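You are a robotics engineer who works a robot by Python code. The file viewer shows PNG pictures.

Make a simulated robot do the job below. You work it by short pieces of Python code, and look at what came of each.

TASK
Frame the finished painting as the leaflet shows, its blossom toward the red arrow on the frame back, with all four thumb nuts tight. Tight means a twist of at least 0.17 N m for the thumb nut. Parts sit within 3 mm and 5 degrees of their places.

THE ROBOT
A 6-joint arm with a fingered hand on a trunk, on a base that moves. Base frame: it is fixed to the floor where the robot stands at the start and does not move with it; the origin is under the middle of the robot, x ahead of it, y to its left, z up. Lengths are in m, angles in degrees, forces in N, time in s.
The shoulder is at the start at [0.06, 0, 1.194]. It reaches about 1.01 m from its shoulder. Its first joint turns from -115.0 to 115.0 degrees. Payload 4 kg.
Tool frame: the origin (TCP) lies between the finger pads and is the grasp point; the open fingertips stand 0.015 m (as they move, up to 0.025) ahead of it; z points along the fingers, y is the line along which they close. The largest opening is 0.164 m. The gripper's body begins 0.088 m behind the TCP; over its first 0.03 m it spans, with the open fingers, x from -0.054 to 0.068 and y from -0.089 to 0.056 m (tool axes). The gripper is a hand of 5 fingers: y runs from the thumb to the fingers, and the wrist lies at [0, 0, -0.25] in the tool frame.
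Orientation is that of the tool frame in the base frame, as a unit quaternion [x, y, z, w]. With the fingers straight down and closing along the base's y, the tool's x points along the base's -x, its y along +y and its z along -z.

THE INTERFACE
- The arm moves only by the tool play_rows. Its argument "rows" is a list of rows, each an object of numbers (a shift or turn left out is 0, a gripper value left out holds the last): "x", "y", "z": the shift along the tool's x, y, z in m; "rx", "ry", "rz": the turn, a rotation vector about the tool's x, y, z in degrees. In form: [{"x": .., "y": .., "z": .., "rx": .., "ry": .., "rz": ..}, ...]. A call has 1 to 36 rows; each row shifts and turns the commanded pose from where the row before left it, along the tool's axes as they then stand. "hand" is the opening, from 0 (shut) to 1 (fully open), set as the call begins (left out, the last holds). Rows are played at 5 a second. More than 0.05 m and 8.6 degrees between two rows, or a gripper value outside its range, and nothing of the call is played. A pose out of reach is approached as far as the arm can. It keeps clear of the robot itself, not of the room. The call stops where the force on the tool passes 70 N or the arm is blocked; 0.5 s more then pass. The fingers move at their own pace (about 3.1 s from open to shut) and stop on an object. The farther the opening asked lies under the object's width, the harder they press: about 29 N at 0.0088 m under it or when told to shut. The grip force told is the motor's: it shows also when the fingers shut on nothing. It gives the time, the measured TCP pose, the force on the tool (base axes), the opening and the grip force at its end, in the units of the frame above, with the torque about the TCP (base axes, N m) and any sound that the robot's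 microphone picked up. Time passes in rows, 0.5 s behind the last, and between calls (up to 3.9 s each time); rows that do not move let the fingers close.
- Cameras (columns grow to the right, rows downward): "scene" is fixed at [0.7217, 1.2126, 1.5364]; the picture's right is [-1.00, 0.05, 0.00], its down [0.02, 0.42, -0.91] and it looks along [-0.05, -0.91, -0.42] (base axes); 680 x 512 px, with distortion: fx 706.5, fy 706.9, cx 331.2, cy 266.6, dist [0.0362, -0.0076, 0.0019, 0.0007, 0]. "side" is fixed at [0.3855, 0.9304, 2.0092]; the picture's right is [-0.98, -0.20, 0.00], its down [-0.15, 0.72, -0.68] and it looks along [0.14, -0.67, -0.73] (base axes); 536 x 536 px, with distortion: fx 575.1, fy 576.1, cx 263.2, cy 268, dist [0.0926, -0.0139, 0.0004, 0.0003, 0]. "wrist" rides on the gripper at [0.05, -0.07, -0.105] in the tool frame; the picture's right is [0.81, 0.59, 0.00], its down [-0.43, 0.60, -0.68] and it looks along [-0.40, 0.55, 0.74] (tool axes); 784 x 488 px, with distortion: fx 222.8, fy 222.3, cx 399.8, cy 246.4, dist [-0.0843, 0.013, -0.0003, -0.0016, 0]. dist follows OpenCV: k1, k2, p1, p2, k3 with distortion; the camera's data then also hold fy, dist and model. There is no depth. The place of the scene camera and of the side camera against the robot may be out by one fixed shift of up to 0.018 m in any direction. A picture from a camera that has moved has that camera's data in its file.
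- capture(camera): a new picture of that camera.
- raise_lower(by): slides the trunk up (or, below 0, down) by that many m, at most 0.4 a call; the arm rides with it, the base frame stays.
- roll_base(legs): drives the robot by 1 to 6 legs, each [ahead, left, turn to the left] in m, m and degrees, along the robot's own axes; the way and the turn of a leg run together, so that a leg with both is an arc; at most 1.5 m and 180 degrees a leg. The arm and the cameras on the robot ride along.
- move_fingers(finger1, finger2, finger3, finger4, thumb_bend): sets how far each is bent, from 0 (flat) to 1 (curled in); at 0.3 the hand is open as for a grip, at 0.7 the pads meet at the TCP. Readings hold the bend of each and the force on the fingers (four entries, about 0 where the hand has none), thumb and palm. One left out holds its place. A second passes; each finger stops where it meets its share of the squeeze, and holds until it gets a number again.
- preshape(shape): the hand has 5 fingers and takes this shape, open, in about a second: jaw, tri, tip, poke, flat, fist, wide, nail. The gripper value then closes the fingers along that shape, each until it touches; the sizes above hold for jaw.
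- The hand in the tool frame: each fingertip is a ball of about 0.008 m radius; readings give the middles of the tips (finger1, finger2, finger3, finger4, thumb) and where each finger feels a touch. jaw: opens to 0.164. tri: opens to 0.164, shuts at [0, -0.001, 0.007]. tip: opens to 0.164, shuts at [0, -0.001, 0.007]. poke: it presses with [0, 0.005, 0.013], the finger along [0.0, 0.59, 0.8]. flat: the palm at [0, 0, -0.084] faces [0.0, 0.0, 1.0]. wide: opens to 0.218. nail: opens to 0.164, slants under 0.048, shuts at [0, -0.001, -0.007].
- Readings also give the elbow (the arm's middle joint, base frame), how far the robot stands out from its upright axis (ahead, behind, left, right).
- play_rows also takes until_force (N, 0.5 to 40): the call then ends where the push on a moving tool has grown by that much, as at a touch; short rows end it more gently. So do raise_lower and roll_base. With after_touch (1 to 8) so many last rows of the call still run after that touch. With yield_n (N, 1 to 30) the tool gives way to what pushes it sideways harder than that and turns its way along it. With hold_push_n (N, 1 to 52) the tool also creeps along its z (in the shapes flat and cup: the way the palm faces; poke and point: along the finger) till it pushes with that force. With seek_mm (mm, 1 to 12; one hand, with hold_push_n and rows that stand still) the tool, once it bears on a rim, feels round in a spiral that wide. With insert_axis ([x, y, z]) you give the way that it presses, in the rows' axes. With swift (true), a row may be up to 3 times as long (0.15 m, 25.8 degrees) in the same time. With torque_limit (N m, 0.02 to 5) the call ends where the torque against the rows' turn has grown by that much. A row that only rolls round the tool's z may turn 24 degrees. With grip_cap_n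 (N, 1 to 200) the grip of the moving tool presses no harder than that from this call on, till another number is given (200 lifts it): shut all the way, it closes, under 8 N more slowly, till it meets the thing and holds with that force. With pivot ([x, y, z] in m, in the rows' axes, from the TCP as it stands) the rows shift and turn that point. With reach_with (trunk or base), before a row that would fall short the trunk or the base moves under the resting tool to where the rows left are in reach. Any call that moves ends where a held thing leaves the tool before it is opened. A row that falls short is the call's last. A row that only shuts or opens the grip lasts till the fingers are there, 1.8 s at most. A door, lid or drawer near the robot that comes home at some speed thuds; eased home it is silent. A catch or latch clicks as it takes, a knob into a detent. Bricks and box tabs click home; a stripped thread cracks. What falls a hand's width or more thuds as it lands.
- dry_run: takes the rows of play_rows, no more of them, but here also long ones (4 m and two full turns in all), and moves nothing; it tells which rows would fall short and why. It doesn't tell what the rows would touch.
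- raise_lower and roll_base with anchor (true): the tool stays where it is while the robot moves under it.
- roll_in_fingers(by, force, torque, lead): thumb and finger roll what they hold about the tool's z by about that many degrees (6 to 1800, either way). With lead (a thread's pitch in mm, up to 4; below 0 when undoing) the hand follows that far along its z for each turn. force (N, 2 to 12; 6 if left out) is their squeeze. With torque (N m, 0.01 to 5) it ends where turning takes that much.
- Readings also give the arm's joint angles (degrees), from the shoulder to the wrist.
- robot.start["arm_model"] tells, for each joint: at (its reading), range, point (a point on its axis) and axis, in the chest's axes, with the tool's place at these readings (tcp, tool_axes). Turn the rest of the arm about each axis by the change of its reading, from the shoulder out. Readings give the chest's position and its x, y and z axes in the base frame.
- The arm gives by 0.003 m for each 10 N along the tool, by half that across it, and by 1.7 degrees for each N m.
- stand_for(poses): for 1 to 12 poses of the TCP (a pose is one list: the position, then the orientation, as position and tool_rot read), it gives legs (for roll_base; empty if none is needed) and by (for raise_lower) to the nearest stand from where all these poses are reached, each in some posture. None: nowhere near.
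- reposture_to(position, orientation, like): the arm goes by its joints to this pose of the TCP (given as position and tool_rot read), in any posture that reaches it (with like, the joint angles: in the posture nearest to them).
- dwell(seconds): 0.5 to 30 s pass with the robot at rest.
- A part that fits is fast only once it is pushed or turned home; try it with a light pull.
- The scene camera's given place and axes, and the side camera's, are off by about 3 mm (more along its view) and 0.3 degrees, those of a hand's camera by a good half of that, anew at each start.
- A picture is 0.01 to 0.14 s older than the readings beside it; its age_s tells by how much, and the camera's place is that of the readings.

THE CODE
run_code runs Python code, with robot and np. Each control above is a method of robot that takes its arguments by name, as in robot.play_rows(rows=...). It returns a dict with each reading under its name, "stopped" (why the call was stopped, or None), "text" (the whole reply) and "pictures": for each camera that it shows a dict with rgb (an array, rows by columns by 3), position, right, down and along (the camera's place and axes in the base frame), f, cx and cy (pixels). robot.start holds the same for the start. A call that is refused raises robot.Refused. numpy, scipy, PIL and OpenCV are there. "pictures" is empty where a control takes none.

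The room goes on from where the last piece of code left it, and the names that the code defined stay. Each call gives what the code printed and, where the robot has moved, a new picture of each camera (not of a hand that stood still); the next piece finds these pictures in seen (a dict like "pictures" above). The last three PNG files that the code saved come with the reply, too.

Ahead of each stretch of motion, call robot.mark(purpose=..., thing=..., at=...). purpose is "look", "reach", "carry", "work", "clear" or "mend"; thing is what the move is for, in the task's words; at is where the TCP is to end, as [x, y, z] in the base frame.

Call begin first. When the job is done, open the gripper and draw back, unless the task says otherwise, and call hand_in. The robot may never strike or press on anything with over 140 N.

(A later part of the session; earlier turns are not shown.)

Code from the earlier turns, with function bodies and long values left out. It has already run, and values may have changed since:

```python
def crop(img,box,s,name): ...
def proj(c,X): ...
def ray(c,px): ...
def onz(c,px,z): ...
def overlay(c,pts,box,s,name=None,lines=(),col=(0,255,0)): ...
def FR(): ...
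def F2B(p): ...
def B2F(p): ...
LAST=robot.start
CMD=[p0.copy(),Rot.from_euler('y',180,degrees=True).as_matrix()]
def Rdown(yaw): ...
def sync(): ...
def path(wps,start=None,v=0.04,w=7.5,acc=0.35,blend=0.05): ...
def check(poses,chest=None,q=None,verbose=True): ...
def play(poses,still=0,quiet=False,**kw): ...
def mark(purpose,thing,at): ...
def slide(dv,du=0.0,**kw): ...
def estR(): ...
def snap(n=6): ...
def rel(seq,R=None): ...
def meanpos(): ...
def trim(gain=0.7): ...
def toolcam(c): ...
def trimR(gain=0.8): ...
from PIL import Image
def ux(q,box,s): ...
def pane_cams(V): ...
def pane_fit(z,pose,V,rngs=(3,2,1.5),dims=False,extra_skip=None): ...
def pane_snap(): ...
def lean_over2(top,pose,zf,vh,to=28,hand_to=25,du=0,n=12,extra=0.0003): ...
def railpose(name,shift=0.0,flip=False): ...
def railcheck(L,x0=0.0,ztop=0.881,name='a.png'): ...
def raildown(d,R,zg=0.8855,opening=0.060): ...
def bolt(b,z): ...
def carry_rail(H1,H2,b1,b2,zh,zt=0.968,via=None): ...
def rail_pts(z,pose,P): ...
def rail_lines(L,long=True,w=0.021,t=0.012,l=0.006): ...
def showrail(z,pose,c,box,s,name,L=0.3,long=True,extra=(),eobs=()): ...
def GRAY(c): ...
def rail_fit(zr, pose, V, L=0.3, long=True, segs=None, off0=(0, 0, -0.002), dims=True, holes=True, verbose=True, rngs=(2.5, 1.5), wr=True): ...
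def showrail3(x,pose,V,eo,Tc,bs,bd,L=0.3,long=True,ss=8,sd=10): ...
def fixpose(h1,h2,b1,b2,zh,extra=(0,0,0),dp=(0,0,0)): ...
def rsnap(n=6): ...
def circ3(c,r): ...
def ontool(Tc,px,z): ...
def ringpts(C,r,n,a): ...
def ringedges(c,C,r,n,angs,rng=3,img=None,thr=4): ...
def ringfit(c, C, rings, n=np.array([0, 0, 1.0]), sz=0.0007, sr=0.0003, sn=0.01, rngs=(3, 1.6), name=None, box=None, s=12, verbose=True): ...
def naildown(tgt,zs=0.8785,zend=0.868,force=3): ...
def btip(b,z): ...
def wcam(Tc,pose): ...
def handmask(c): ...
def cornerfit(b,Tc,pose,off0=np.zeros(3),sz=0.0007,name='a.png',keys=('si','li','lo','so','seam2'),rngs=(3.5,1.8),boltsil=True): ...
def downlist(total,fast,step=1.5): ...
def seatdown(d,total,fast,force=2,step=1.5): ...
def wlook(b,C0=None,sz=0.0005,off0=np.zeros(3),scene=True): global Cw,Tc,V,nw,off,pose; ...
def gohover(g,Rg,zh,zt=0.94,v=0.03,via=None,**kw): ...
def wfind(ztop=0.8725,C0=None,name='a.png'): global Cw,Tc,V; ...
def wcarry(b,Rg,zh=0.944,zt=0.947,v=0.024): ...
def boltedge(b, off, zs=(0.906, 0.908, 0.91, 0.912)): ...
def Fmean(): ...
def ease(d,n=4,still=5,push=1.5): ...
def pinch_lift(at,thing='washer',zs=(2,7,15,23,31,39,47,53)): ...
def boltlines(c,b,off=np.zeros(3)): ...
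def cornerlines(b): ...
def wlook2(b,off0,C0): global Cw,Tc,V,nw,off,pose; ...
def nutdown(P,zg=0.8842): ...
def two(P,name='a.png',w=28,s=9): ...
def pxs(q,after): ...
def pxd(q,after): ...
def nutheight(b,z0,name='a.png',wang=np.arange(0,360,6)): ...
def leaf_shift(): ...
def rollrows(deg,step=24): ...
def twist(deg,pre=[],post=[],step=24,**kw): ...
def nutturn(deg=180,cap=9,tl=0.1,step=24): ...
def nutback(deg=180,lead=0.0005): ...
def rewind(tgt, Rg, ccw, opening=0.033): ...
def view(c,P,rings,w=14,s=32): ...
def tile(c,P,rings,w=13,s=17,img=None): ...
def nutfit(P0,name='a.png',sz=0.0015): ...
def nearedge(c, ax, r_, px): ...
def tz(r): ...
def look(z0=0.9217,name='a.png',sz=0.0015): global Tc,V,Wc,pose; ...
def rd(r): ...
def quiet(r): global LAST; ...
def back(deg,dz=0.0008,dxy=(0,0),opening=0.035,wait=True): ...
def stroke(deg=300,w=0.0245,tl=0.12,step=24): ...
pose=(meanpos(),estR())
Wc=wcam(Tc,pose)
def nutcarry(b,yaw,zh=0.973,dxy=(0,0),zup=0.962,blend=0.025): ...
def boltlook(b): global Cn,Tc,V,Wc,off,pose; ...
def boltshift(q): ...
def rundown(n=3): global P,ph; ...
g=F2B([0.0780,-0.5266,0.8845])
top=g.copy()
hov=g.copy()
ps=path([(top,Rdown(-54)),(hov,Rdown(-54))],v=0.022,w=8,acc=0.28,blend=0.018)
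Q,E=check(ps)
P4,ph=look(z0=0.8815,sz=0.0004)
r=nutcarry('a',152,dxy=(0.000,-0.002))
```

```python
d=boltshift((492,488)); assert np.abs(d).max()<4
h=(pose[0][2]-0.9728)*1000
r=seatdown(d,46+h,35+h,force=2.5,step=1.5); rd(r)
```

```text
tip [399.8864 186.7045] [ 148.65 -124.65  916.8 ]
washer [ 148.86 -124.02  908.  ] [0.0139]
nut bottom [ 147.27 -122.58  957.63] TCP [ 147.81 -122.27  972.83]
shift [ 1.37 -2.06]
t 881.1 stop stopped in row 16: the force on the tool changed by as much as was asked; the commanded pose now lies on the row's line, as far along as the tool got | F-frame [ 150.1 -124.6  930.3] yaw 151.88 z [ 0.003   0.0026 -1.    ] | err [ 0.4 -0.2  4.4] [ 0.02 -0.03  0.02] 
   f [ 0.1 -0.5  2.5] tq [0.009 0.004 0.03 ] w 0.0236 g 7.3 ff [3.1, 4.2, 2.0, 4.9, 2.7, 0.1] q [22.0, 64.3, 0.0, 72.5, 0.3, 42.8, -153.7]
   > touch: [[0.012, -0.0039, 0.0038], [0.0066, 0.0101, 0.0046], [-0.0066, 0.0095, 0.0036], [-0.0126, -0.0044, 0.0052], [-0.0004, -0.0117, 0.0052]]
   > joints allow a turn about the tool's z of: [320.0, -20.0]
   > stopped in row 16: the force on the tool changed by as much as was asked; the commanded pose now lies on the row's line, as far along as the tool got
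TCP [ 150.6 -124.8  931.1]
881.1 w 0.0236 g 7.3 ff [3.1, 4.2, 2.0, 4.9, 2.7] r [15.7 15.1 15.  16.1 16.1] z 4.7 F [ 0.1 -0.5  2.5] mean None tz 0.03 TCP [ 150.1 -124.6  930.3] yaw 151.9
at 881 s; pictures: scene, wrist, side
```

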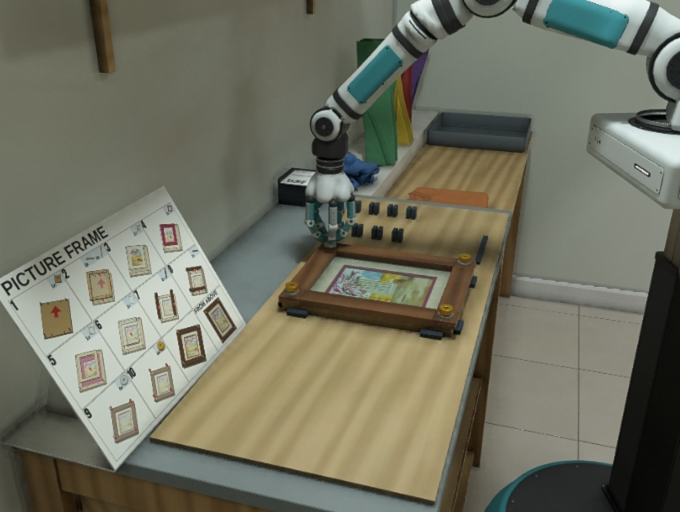

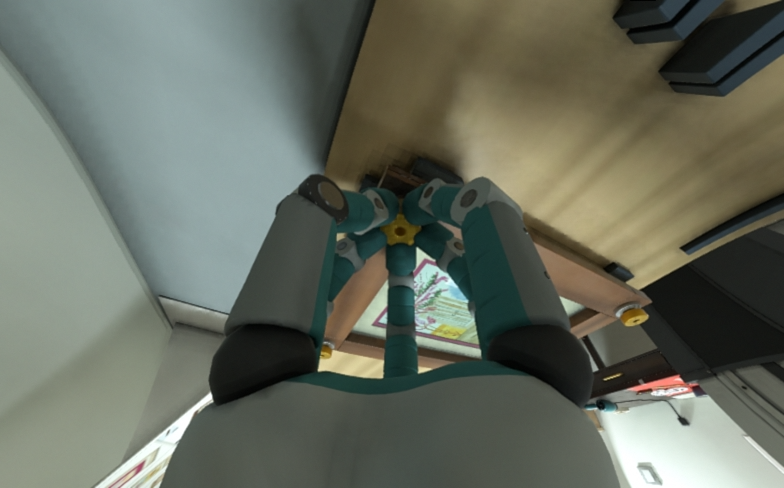

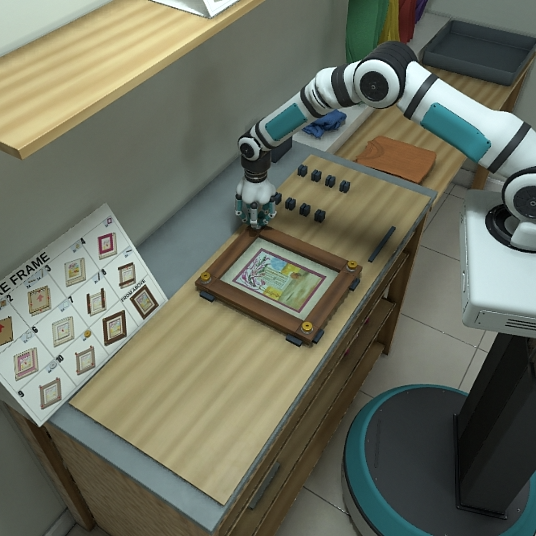

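```python
r=ease((-1.0,0.3),n=2,still=6,push=2.5); rd(r)
V=snap(8); Tc=toolcam(V['wrist']); pose=(meanpos(),estR()); Wc=wcam(Tc,pose)
Cn,nn,rn=ringfit(Tc,ontool(Tc,(400,232),0.003),[(0.0032,0,np.arange(0,360,15))],n=np.array([0,0,1.]),sr=0.0001,sz=0.0003,sn=0.003,name='a.png'); print(proj(Tc,Cn))
```

```text
t 882.9 stop None | F-frame [ 149.6 -124.6  930.8] yaw 151.88 z [ 0.003   0.0026 -1.    ] | err [ 0.  -0.  -0.3] [-0.01  0.06  0.01] 
   f [-0.5 -0.6  1.8] tq [-0.004  0.009 -0.01 ] w 0.0242 g 3.6 ff [0.5, 1.5, 0.1, 1.7, 0.5, 0.0] q [22.0, 64.2, 0.0, 72.9, 0.3, 42.6, -153.7]
   > mean force: [-0.19, -0.02, 1.63]
   > touch: [[0.0121, -0.0054, 0.005], [0.0071, 0.0095, 0.0051], -, [-0.0111, -0.0055, 0.0049], [0.0007, -0.0131, 0.0053]]
   > joints allow a turn about the tool's z of: [320.0, -20.0]
TCP [ 149.3 -124.8  930.8] mean F [-0.17 -0.09  1.63]
882.9 w 0.0242 g 3.6 ff [0.5, 1.5, 0.1, 1.7, 0.5] r [17.9 16.  16.3 16.1 18.1] z 5.0 F [-0.5 -0.6  1.8] mean [-0.2 -0.1  1.6] tz -0.01 TCP [ 149.6 -124.6  930.8] yaw 151.9
centre [ 1.57 -0.88  2.99] tilt [-0.  0.] radii [3.49] med res px 0.05 n [24]
[400.3179 229.928 ]
at 883 s; pictures: scene, wrist, side, a.png
```

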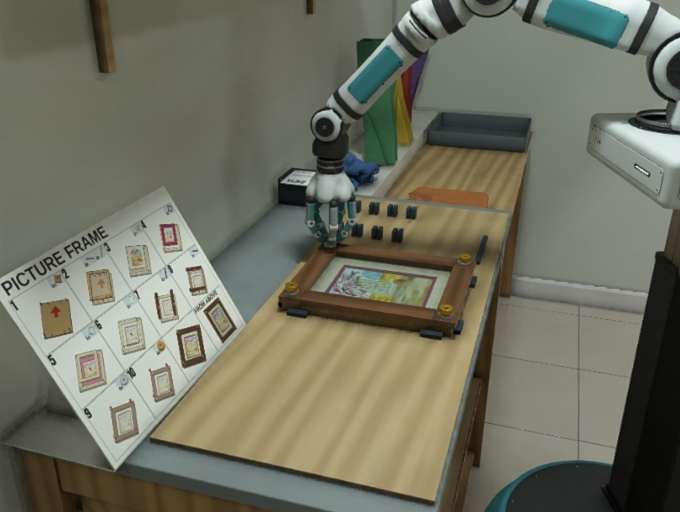

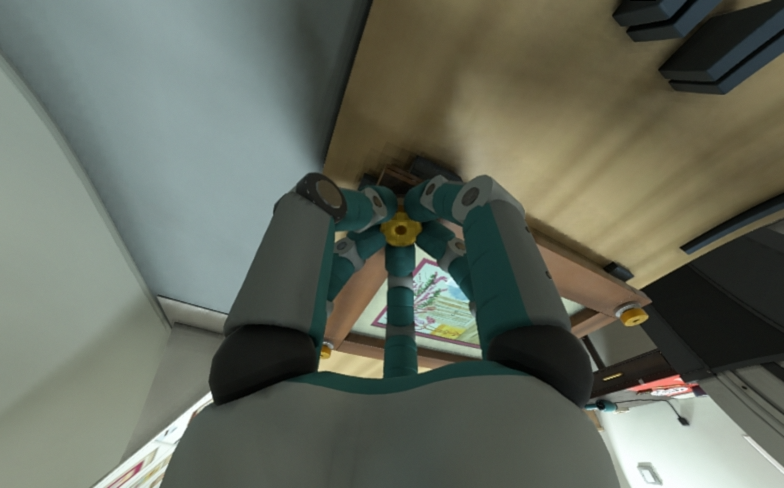

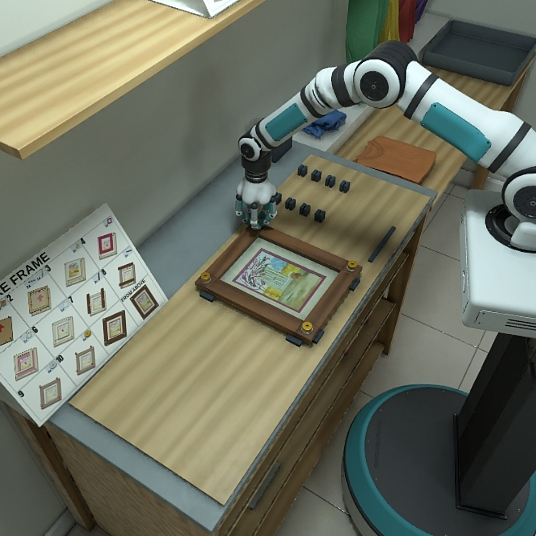

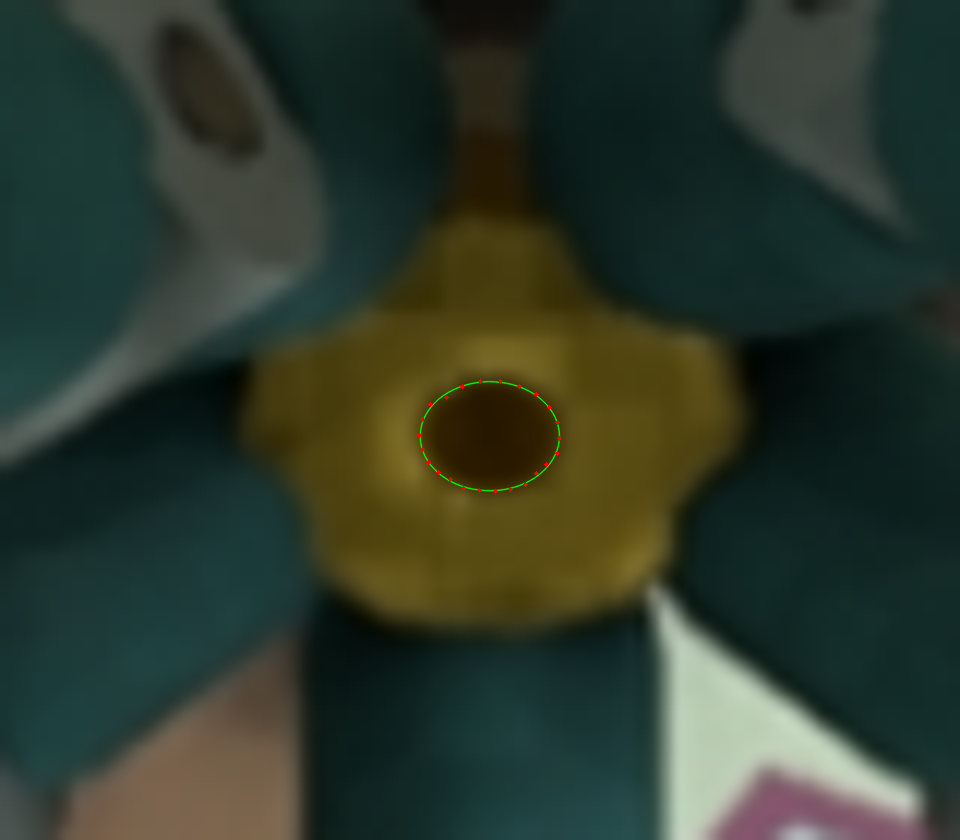

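```python
ims=[];
for i in range(4):
    c=robot.capture(camera='wrist'); im=c['pictures']['wrist']['rgb'] if 'pictures' in c else c['rgb']
    ims.append(np.array(Image.fromarray((255*(im/255.)**0.55).astype(np.uint8)).crop((372,200,428,256)).resize((448,448),Image.BICUBIC)))
Image.fromarray(np.hstack(ims)).save('a.png')
V=rsnap(8); Tc=toolcam(V['wrist']); pose=(meanpos(),estR()); Wc=wcam(Tc,pose)
Cn,nn,rn=ringfit(Tc,ontool(Tc,(400,230),0.0045),[(0.0032,0,np.arange(0,360,15))],n=np.array([0,0,1.]),sr=0.0001,sz=0.0003,sn=0.003); print(proj(Tc,Cn))
two(btip('a',0.920),w=18,s=14,name='b.png')
for k in ('scene','side'): print(k,[np.round((proj(V[k],btip('a',z))-np.floor(proj(V[k],btip('a',0.920))-18)+.5)*14) for z in (0.908,0.917,0.926,0.930)])
```

```text
centre [0.98 0.03 4.49] tilt [-0.  0.] radii [3.62] med res px 0.08 n [24]
[400.4012 229.7917]
scene [array([264., 335.]), array([264., 283.]), array([264., 231.]), array([264., 208.])]
side [array([267., 304.]), array([266., 271.]), array([266., 237.]), array([266., 222.])]
at 883 s; pictures: a.png, b.png
```

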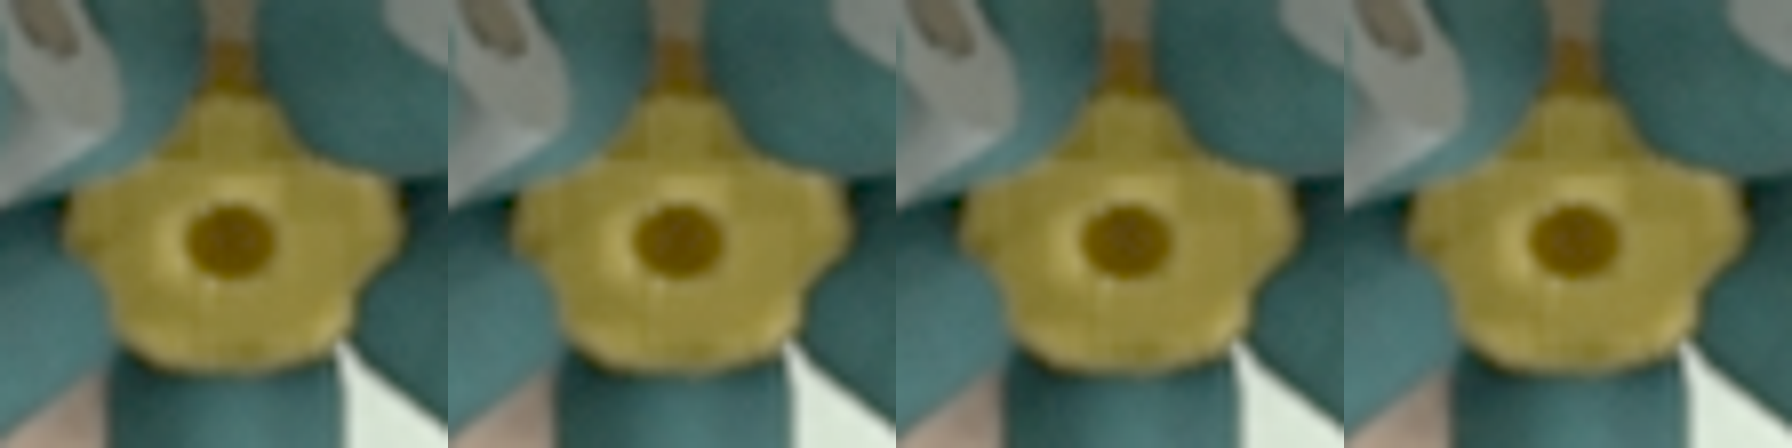

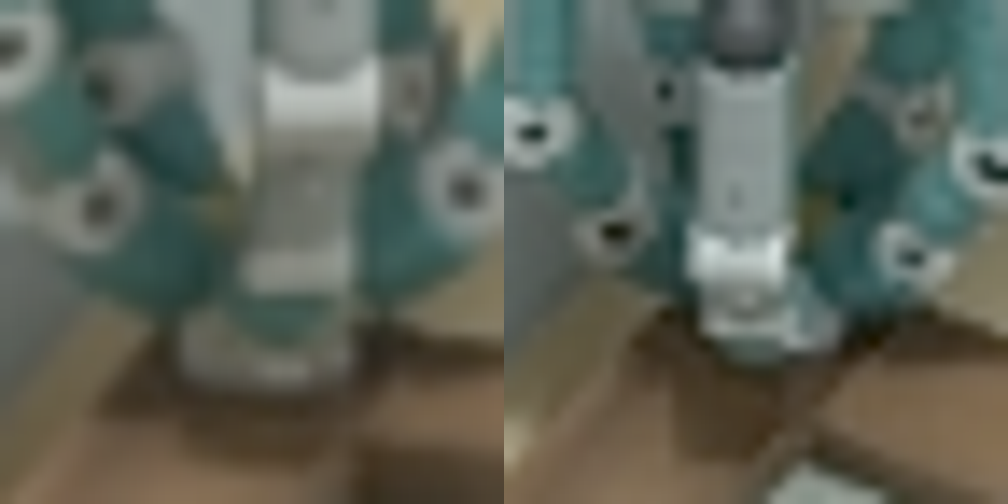

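```python
mark('work','thumb nut',btip('a',0.9225))
r=quiet(robot.play_rows(rows=[{},{'z':0.002},{'z':0.0017}],hand=0.036/0.164)); sync()
P,ph=look(z0=0.926)
crop((255*(Wc['rgb']/255.)**0.6).astype(np.uint8),(350,175,460,285),9,'b.png')
```

```text
884.8 w 0.0363 g 0.0 ff [0.2, 0.1, 0.0, 0.0, 0.2] r [25.8 26.2 25.5 24.8 25. ] z 6.6 F [0.5 0.1 0.8] mean None tz 0.01 TCP [ 149.8 -124.2  928.5] yaw 151.9
nut top [ 150.45 -115.76  920.45] [12.24  3.18] TCP [ 149.6  -124.63  927.91]
corner phase 6.8 amp 0.15 n 28 res 0.19
at 885 s; pictures: scene, wrist, side, a.png, b.png
```

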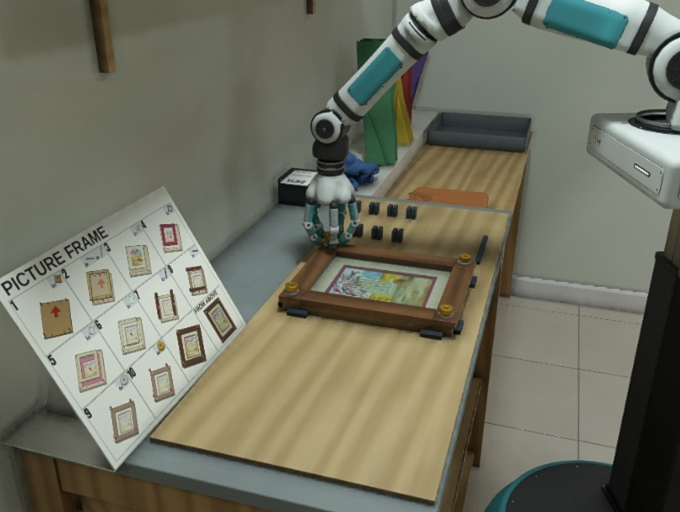

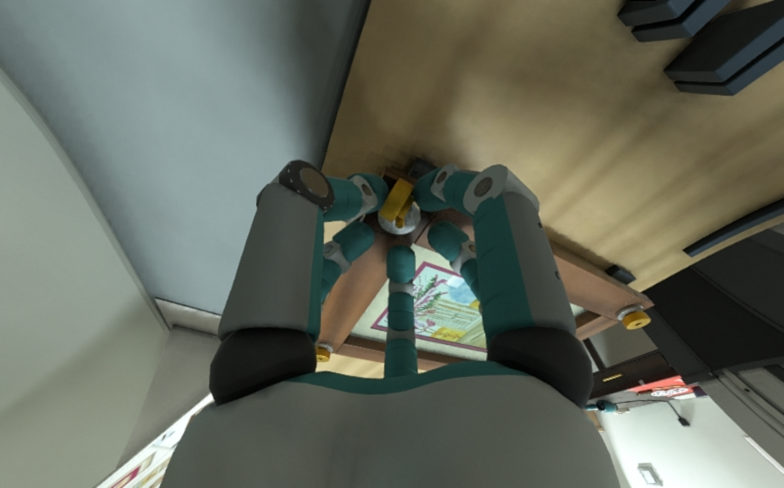

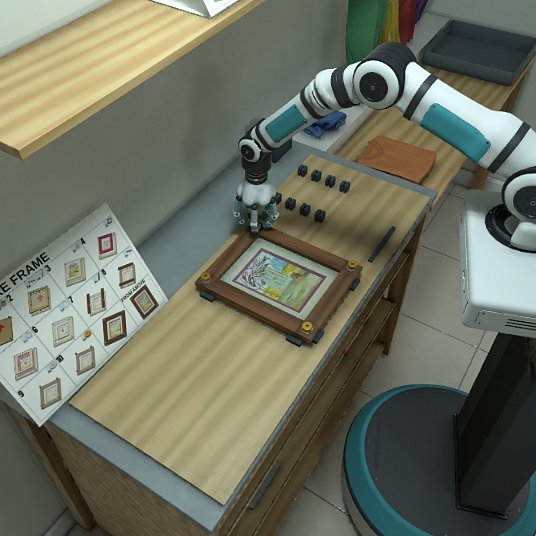

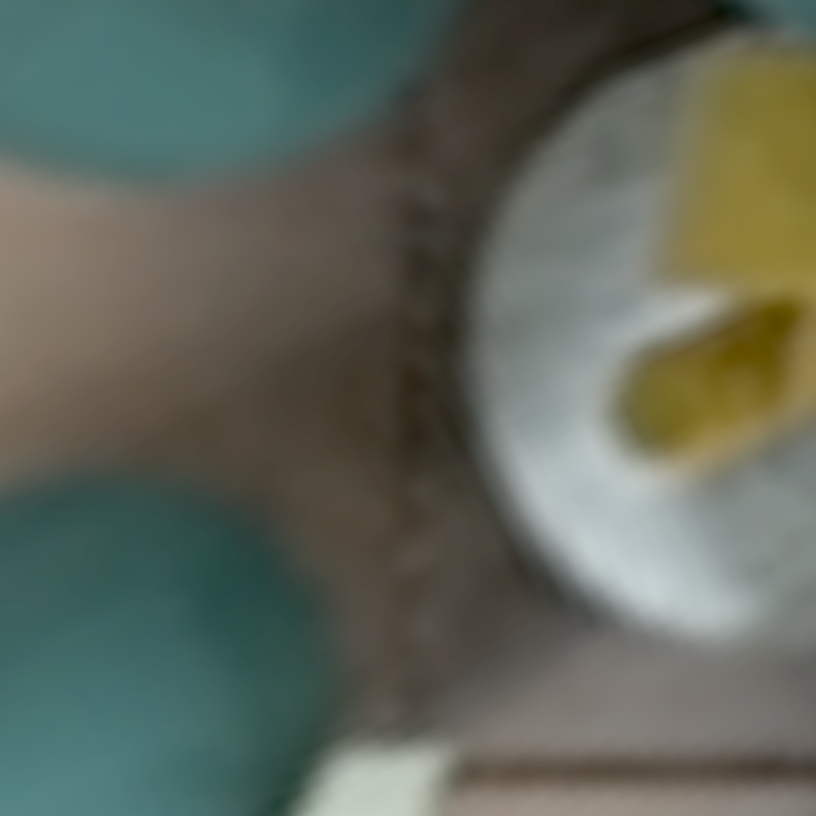

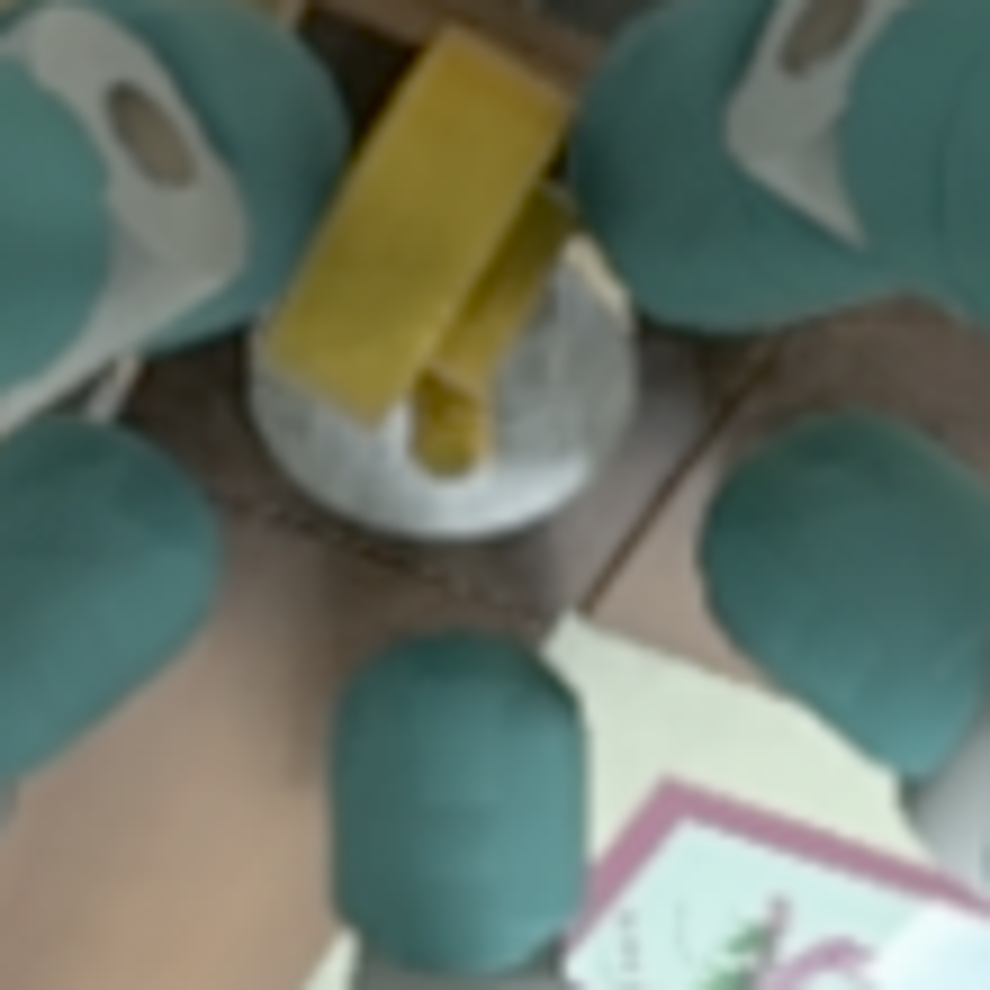

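```python
V=rsnap(10); Tc=toolcam(V['wrist']); pose=(meanpos(),estR()); Wc=wcam(Tc,pose)
cs=[ux(q,(350,175),9) for q in ((450,25),(570,105),(375,428),(265,355))]
rs=[ray(Wc,q) for q in cs]; rs=[a/np.linalg.norm(a) for a in rs]
mid=np.mean(rs,0); mid/=np.linalg.norm(mid)
ang=(np.arccos(rs[0]@rs[3])+np.arccos(rs[1]@rs[2]))/2; D=0.01235/np.sin(ang/2)
Cq=Wc['position']+mid*D; n=(rs[1]+rs[2]-rs[0]-rs[3]); th=np.linalg.norm(n)/2*D; n/=np.linalg.norm(n)
print('D',D,'head centre',np.round(B2F(Cq)*1000,1),'axis to boss',np.round(n@FR(),2),'thick',th)
p,R=pose
for nm,f in zip(('f1','f2','f3','f4','th'),LAST['fingertips']):
    w=p+R@np.array(f); d=w-Cq; print(nm,np.round(B2F(w)*1000,1),'along axis %.1f, off axis'%(d@n*1000),np.round((d-(d@n)*n)@FR()*1000,1))
print('bolt',np.round(B2F(onz(Wc,ux((447,450),(350,175),9),0.9168))*1000,1))
two(btip('a',0.918),w=18,s=14,name='b.png')
crop((255*(Wc['rgb']/255.)**0.6).astype(np.uint8),(355,150,455,250),10,'a.png')
```

```text
D 0.1350106519069731 head centre [ 158.5 -138.   914.3] axis to boss [-0.96  0.07  0.27] thick 0.009041270880208915
f1 [ 145.  -150.   920.2] along axis 13.7, off axis [ -0.3 -13.    2.3]
f2 [ 123.5 -127.6  921. ] along axis 36.0, off axis [-0.2  8.  -2.9]
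f3 [ 138.4 -101.7  921.6] along axis 23.6, off axis [ 2.6 34.7  1. ]
f4 [ 168.  -107.9  921.9] along axis -5.1, off axis [ 4.6 30.4  9. ]
th [ 171.9 -136.   921.9] along axis -10.7, off axis [ 3.1  2.6 10.5]
bolt [ 149.4 -124.2  916.8]
at 885 s; pictures: b.png, a.png
```

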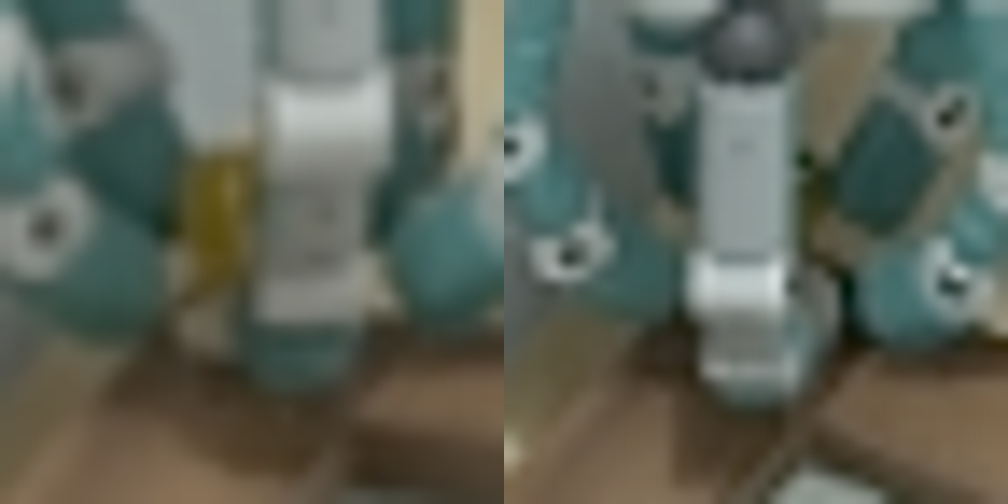

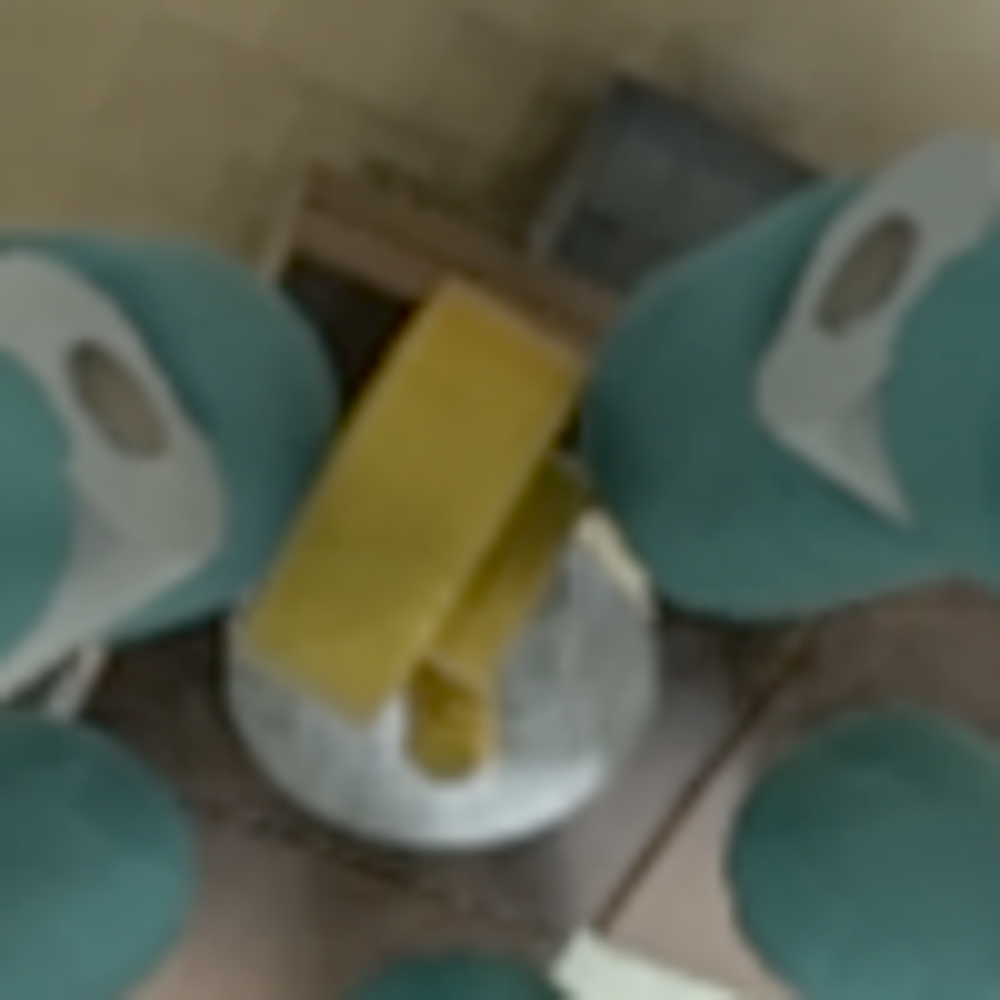

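```python
mark('mend','thumb nut',meanpos())
r=quiet(robot.play_rows(rows=[{'z':0.001},{},{}],hand=0.0285/0.164,grip_cap_n=6)); sync(); print(r.get('touch'),r['fingertips'])
V=rsnap(8); Tc=toolcam(V['wrist']); pose=(meanpos(),estR()); Wc=wcam(Tc,pose)
two(btip('a',0.918),w=18,s=14,name='b.png')
crop((255*(Wc['rgb']/255.)**0.6).astype(np.uint8),(355,150,455,250),10,'a.png')
```

```text
886.3 w 0.0323 g 3.1 ff [1.0, 0.0, 0.1, 0.0, 1.1] r [21.8 20.  19.9 19.8 22.6] z 5.5 F [0.4 1.2 0.2] mean [-0.1 -0.5 -0.4] tz 0.01 TCP [ 149.7 -125.2  925.8] yaw 151.9
[[0.0141, -0.0082, 0.0052], None, None, None, [0.0032, -0.0169, 0.0041]] [[0.021, -0.0058, 0.0051], [0.0122, 0.0158, 0.0056], [-0.0123, 0.0157, 0.0055], [-0.019, -0.0054, 0.0052], [-0.0001, -0.0226, 0.0061]]
at 886 s; pictures: scene, wrist, side, b.png, a.png
```

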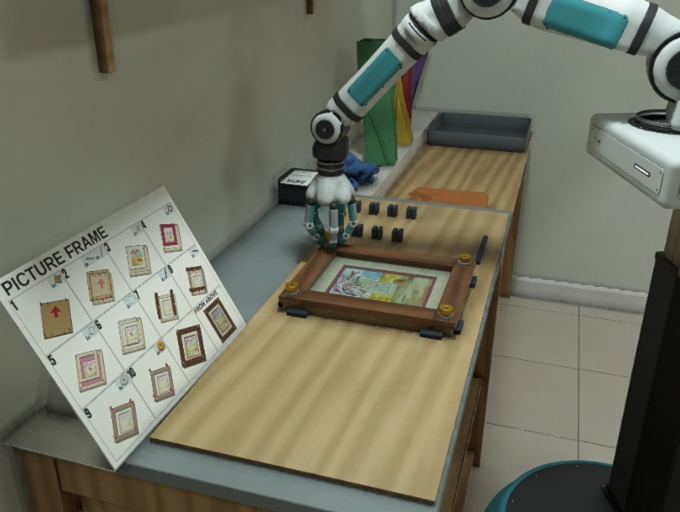

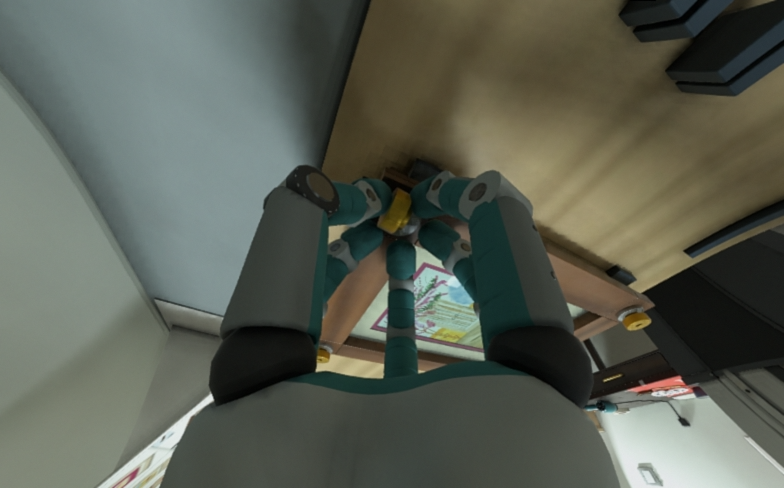

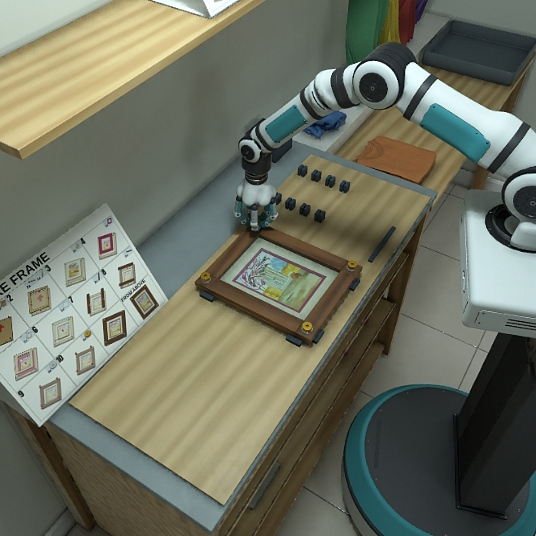

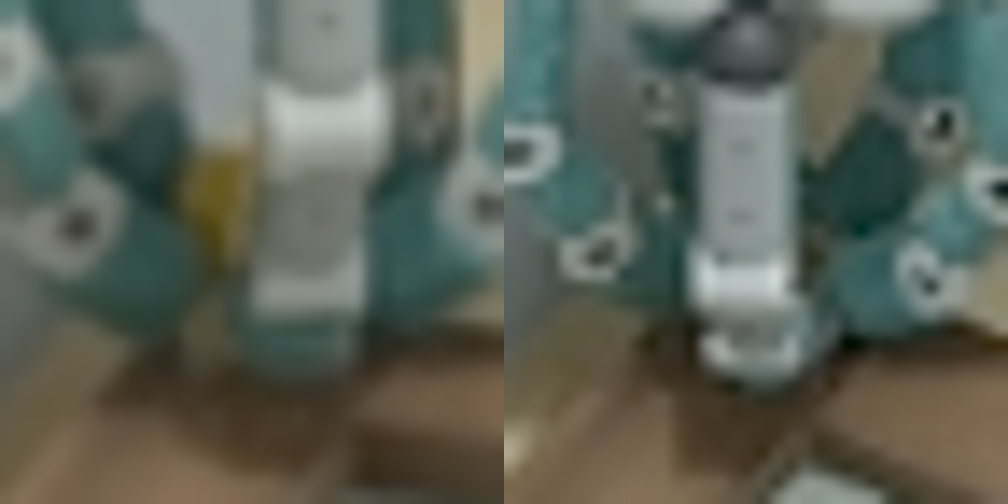

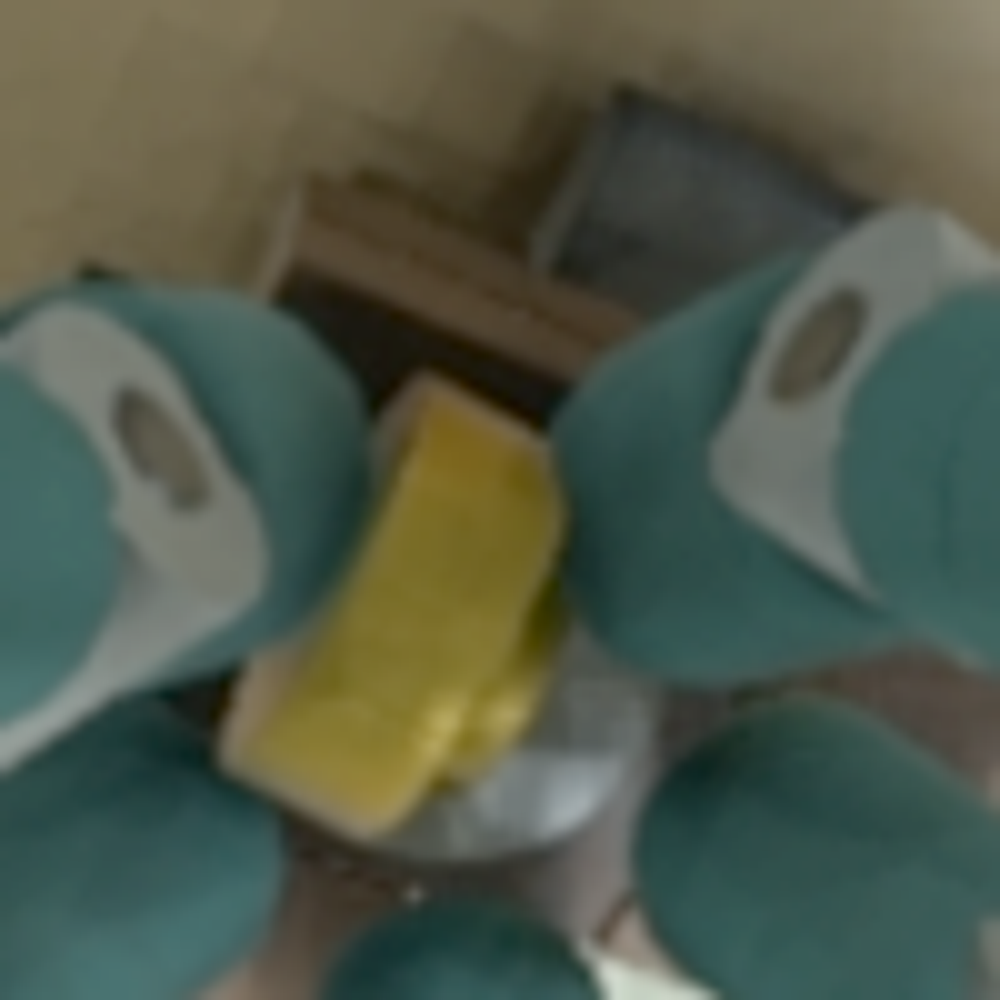

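```python
CMD[0]=meanpos(); CMD[1]=estR()
r=play(rel([(0,0,z) for z in (0.8,2.5,5,8,11,13,14)])); rd(r)
V=rsnap(8); Tc=toolcam(V['wrist']); pose=(meanpos(),estR()); Wc=wcam(Tc,pose)
two(btip('a',0.925),w=18,s=14,name='b.png')
crop((255*(Wc['rgb']/255.)**0.6).astype(np.uint8),(355,150,455,250),10,'a.png')
```

```text
t 888.3 stop None | F-frame [ 148.  -123.2  939.4] yaw 151.88 z [ 0.003   0.0026 -1.    ] | err [-1.4  1.9 -0.3] [-0.06 -0.03  0.01] 
   f [-1.1  0.  -0.2] tq [0.019 0.007 0.   ] w 0.03 g 3.1 ff [0.8, 0.0, 0.0, 0.1, 1.0, 0.0] q [21.9, 63.0, 0.0, 73.8, 0.3, 42.8, -153.6]
   > touch: [[0.0139, -0.008, 0.0054], -, -, -, [0.003, -0.0168, 0.0061]]
   > joints allow a turn about the tool's z of: [320.0, -20.0]
888.3 w 0.03 g 3.1 ff [0.8, 0.0, 0.0, 0.1, 1.0] r [20.6 19.4 19.8 19.5 21.7] z 6.0 F [-1.1  0.  -0.2] mean None tz 0.00 TCP [ 148.  -123.2  939.4] yaw 151.9
at 888 s; pictures: scene, wrist, side, b.png, a.png
```

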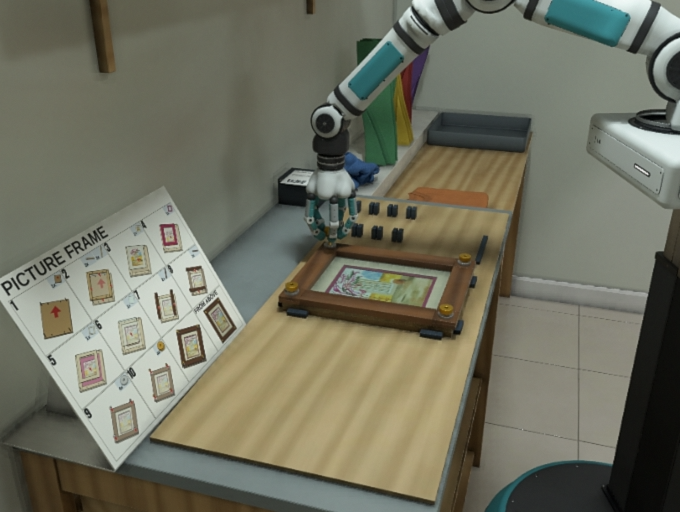

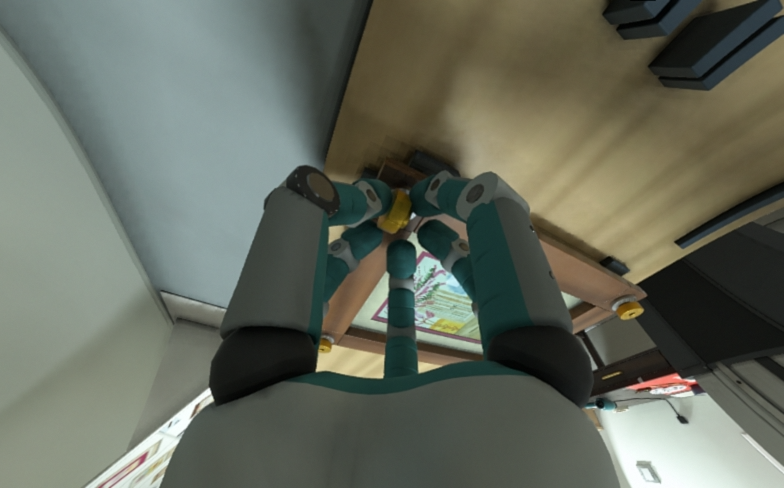

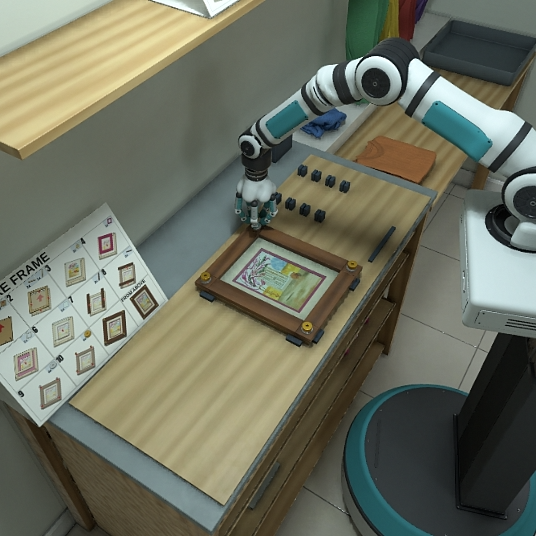

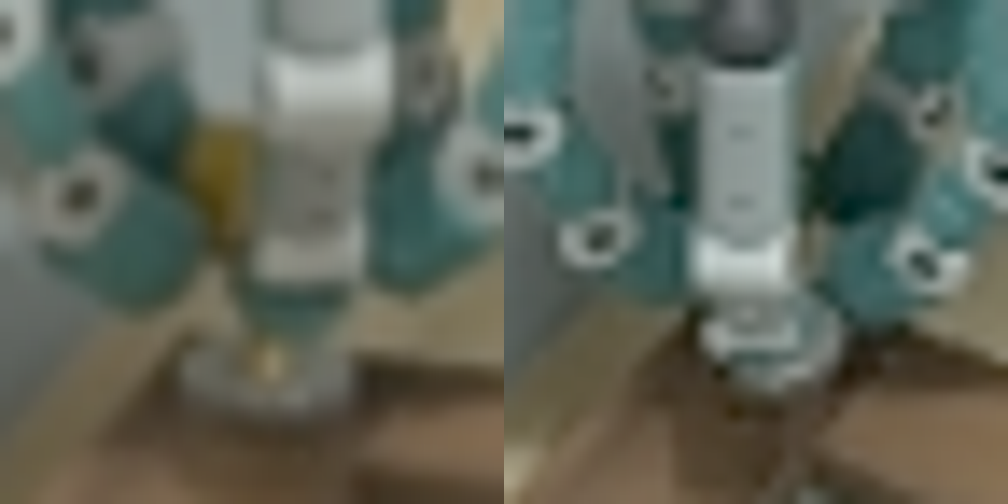

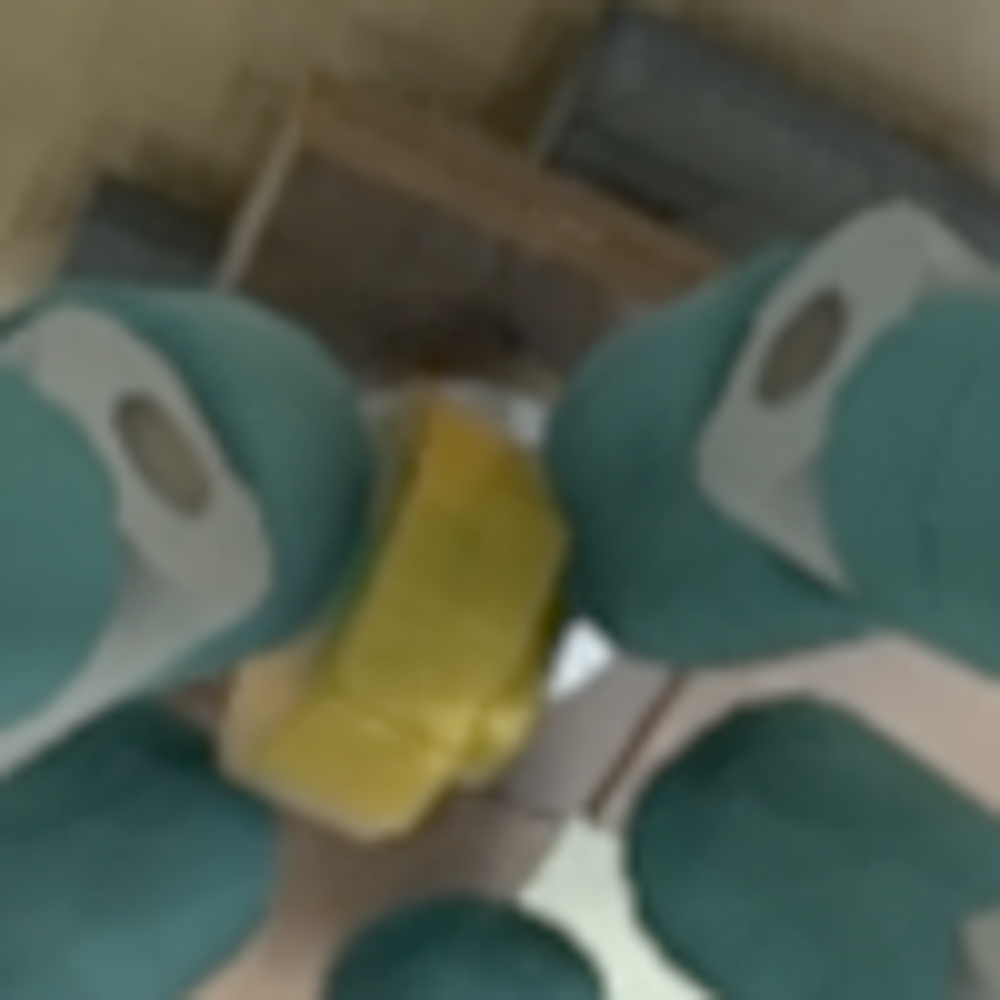

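```python
for q in ((276,194),(291,200),(305,206),(319,212)): print(np.round(B2F(onz(V['side'],q,0.899))*1000))
for q in ((371,261),(394,229)): print('bar',np.round(B2F(onz(V['side'],q,0.875))*1000))
def nutmodel(c,C,n):
    n=np.array(n,float)/np.linalg.norm(n); a=np.cross(n,[0.3,0.2,0.9]); a/=np.linalg.norm(a); b=np.cross(n,a); t=np.linspace(0,2*np.pi,49)
    return [C+n*h+r_*(np.cos(t)[:,None]*a+np.sin(t)[:,None]*b) for h,r_ in ((-0.0045,0.0123),(0.0045,0.0123),(0.0085,0.0065))]
Tg=dict(Tc); Tg['rgb']=(255*(Tc['rgb']/255.)**0.6).astype(np.uint8)
Cq=ontool(Tc,(394.3,211.3),0.005); print(Cq)
im=overlay(Tg,[],(365,175,430,245),14,'a.png',lines=nutmodel(Tc,Cq,(0.36,0.93,-0.05)))
```

```text
[ 178. -278.  899.]
[ 126. -278.  899.]
[  77. -276.  899.]
[  30. -275.  899.]
bar [-175. -198.  875.]
bar [-176. -349.  875.]
[ 0.0058 -0.0126  0.005 ]
at 888 s; pictures: a.png
```

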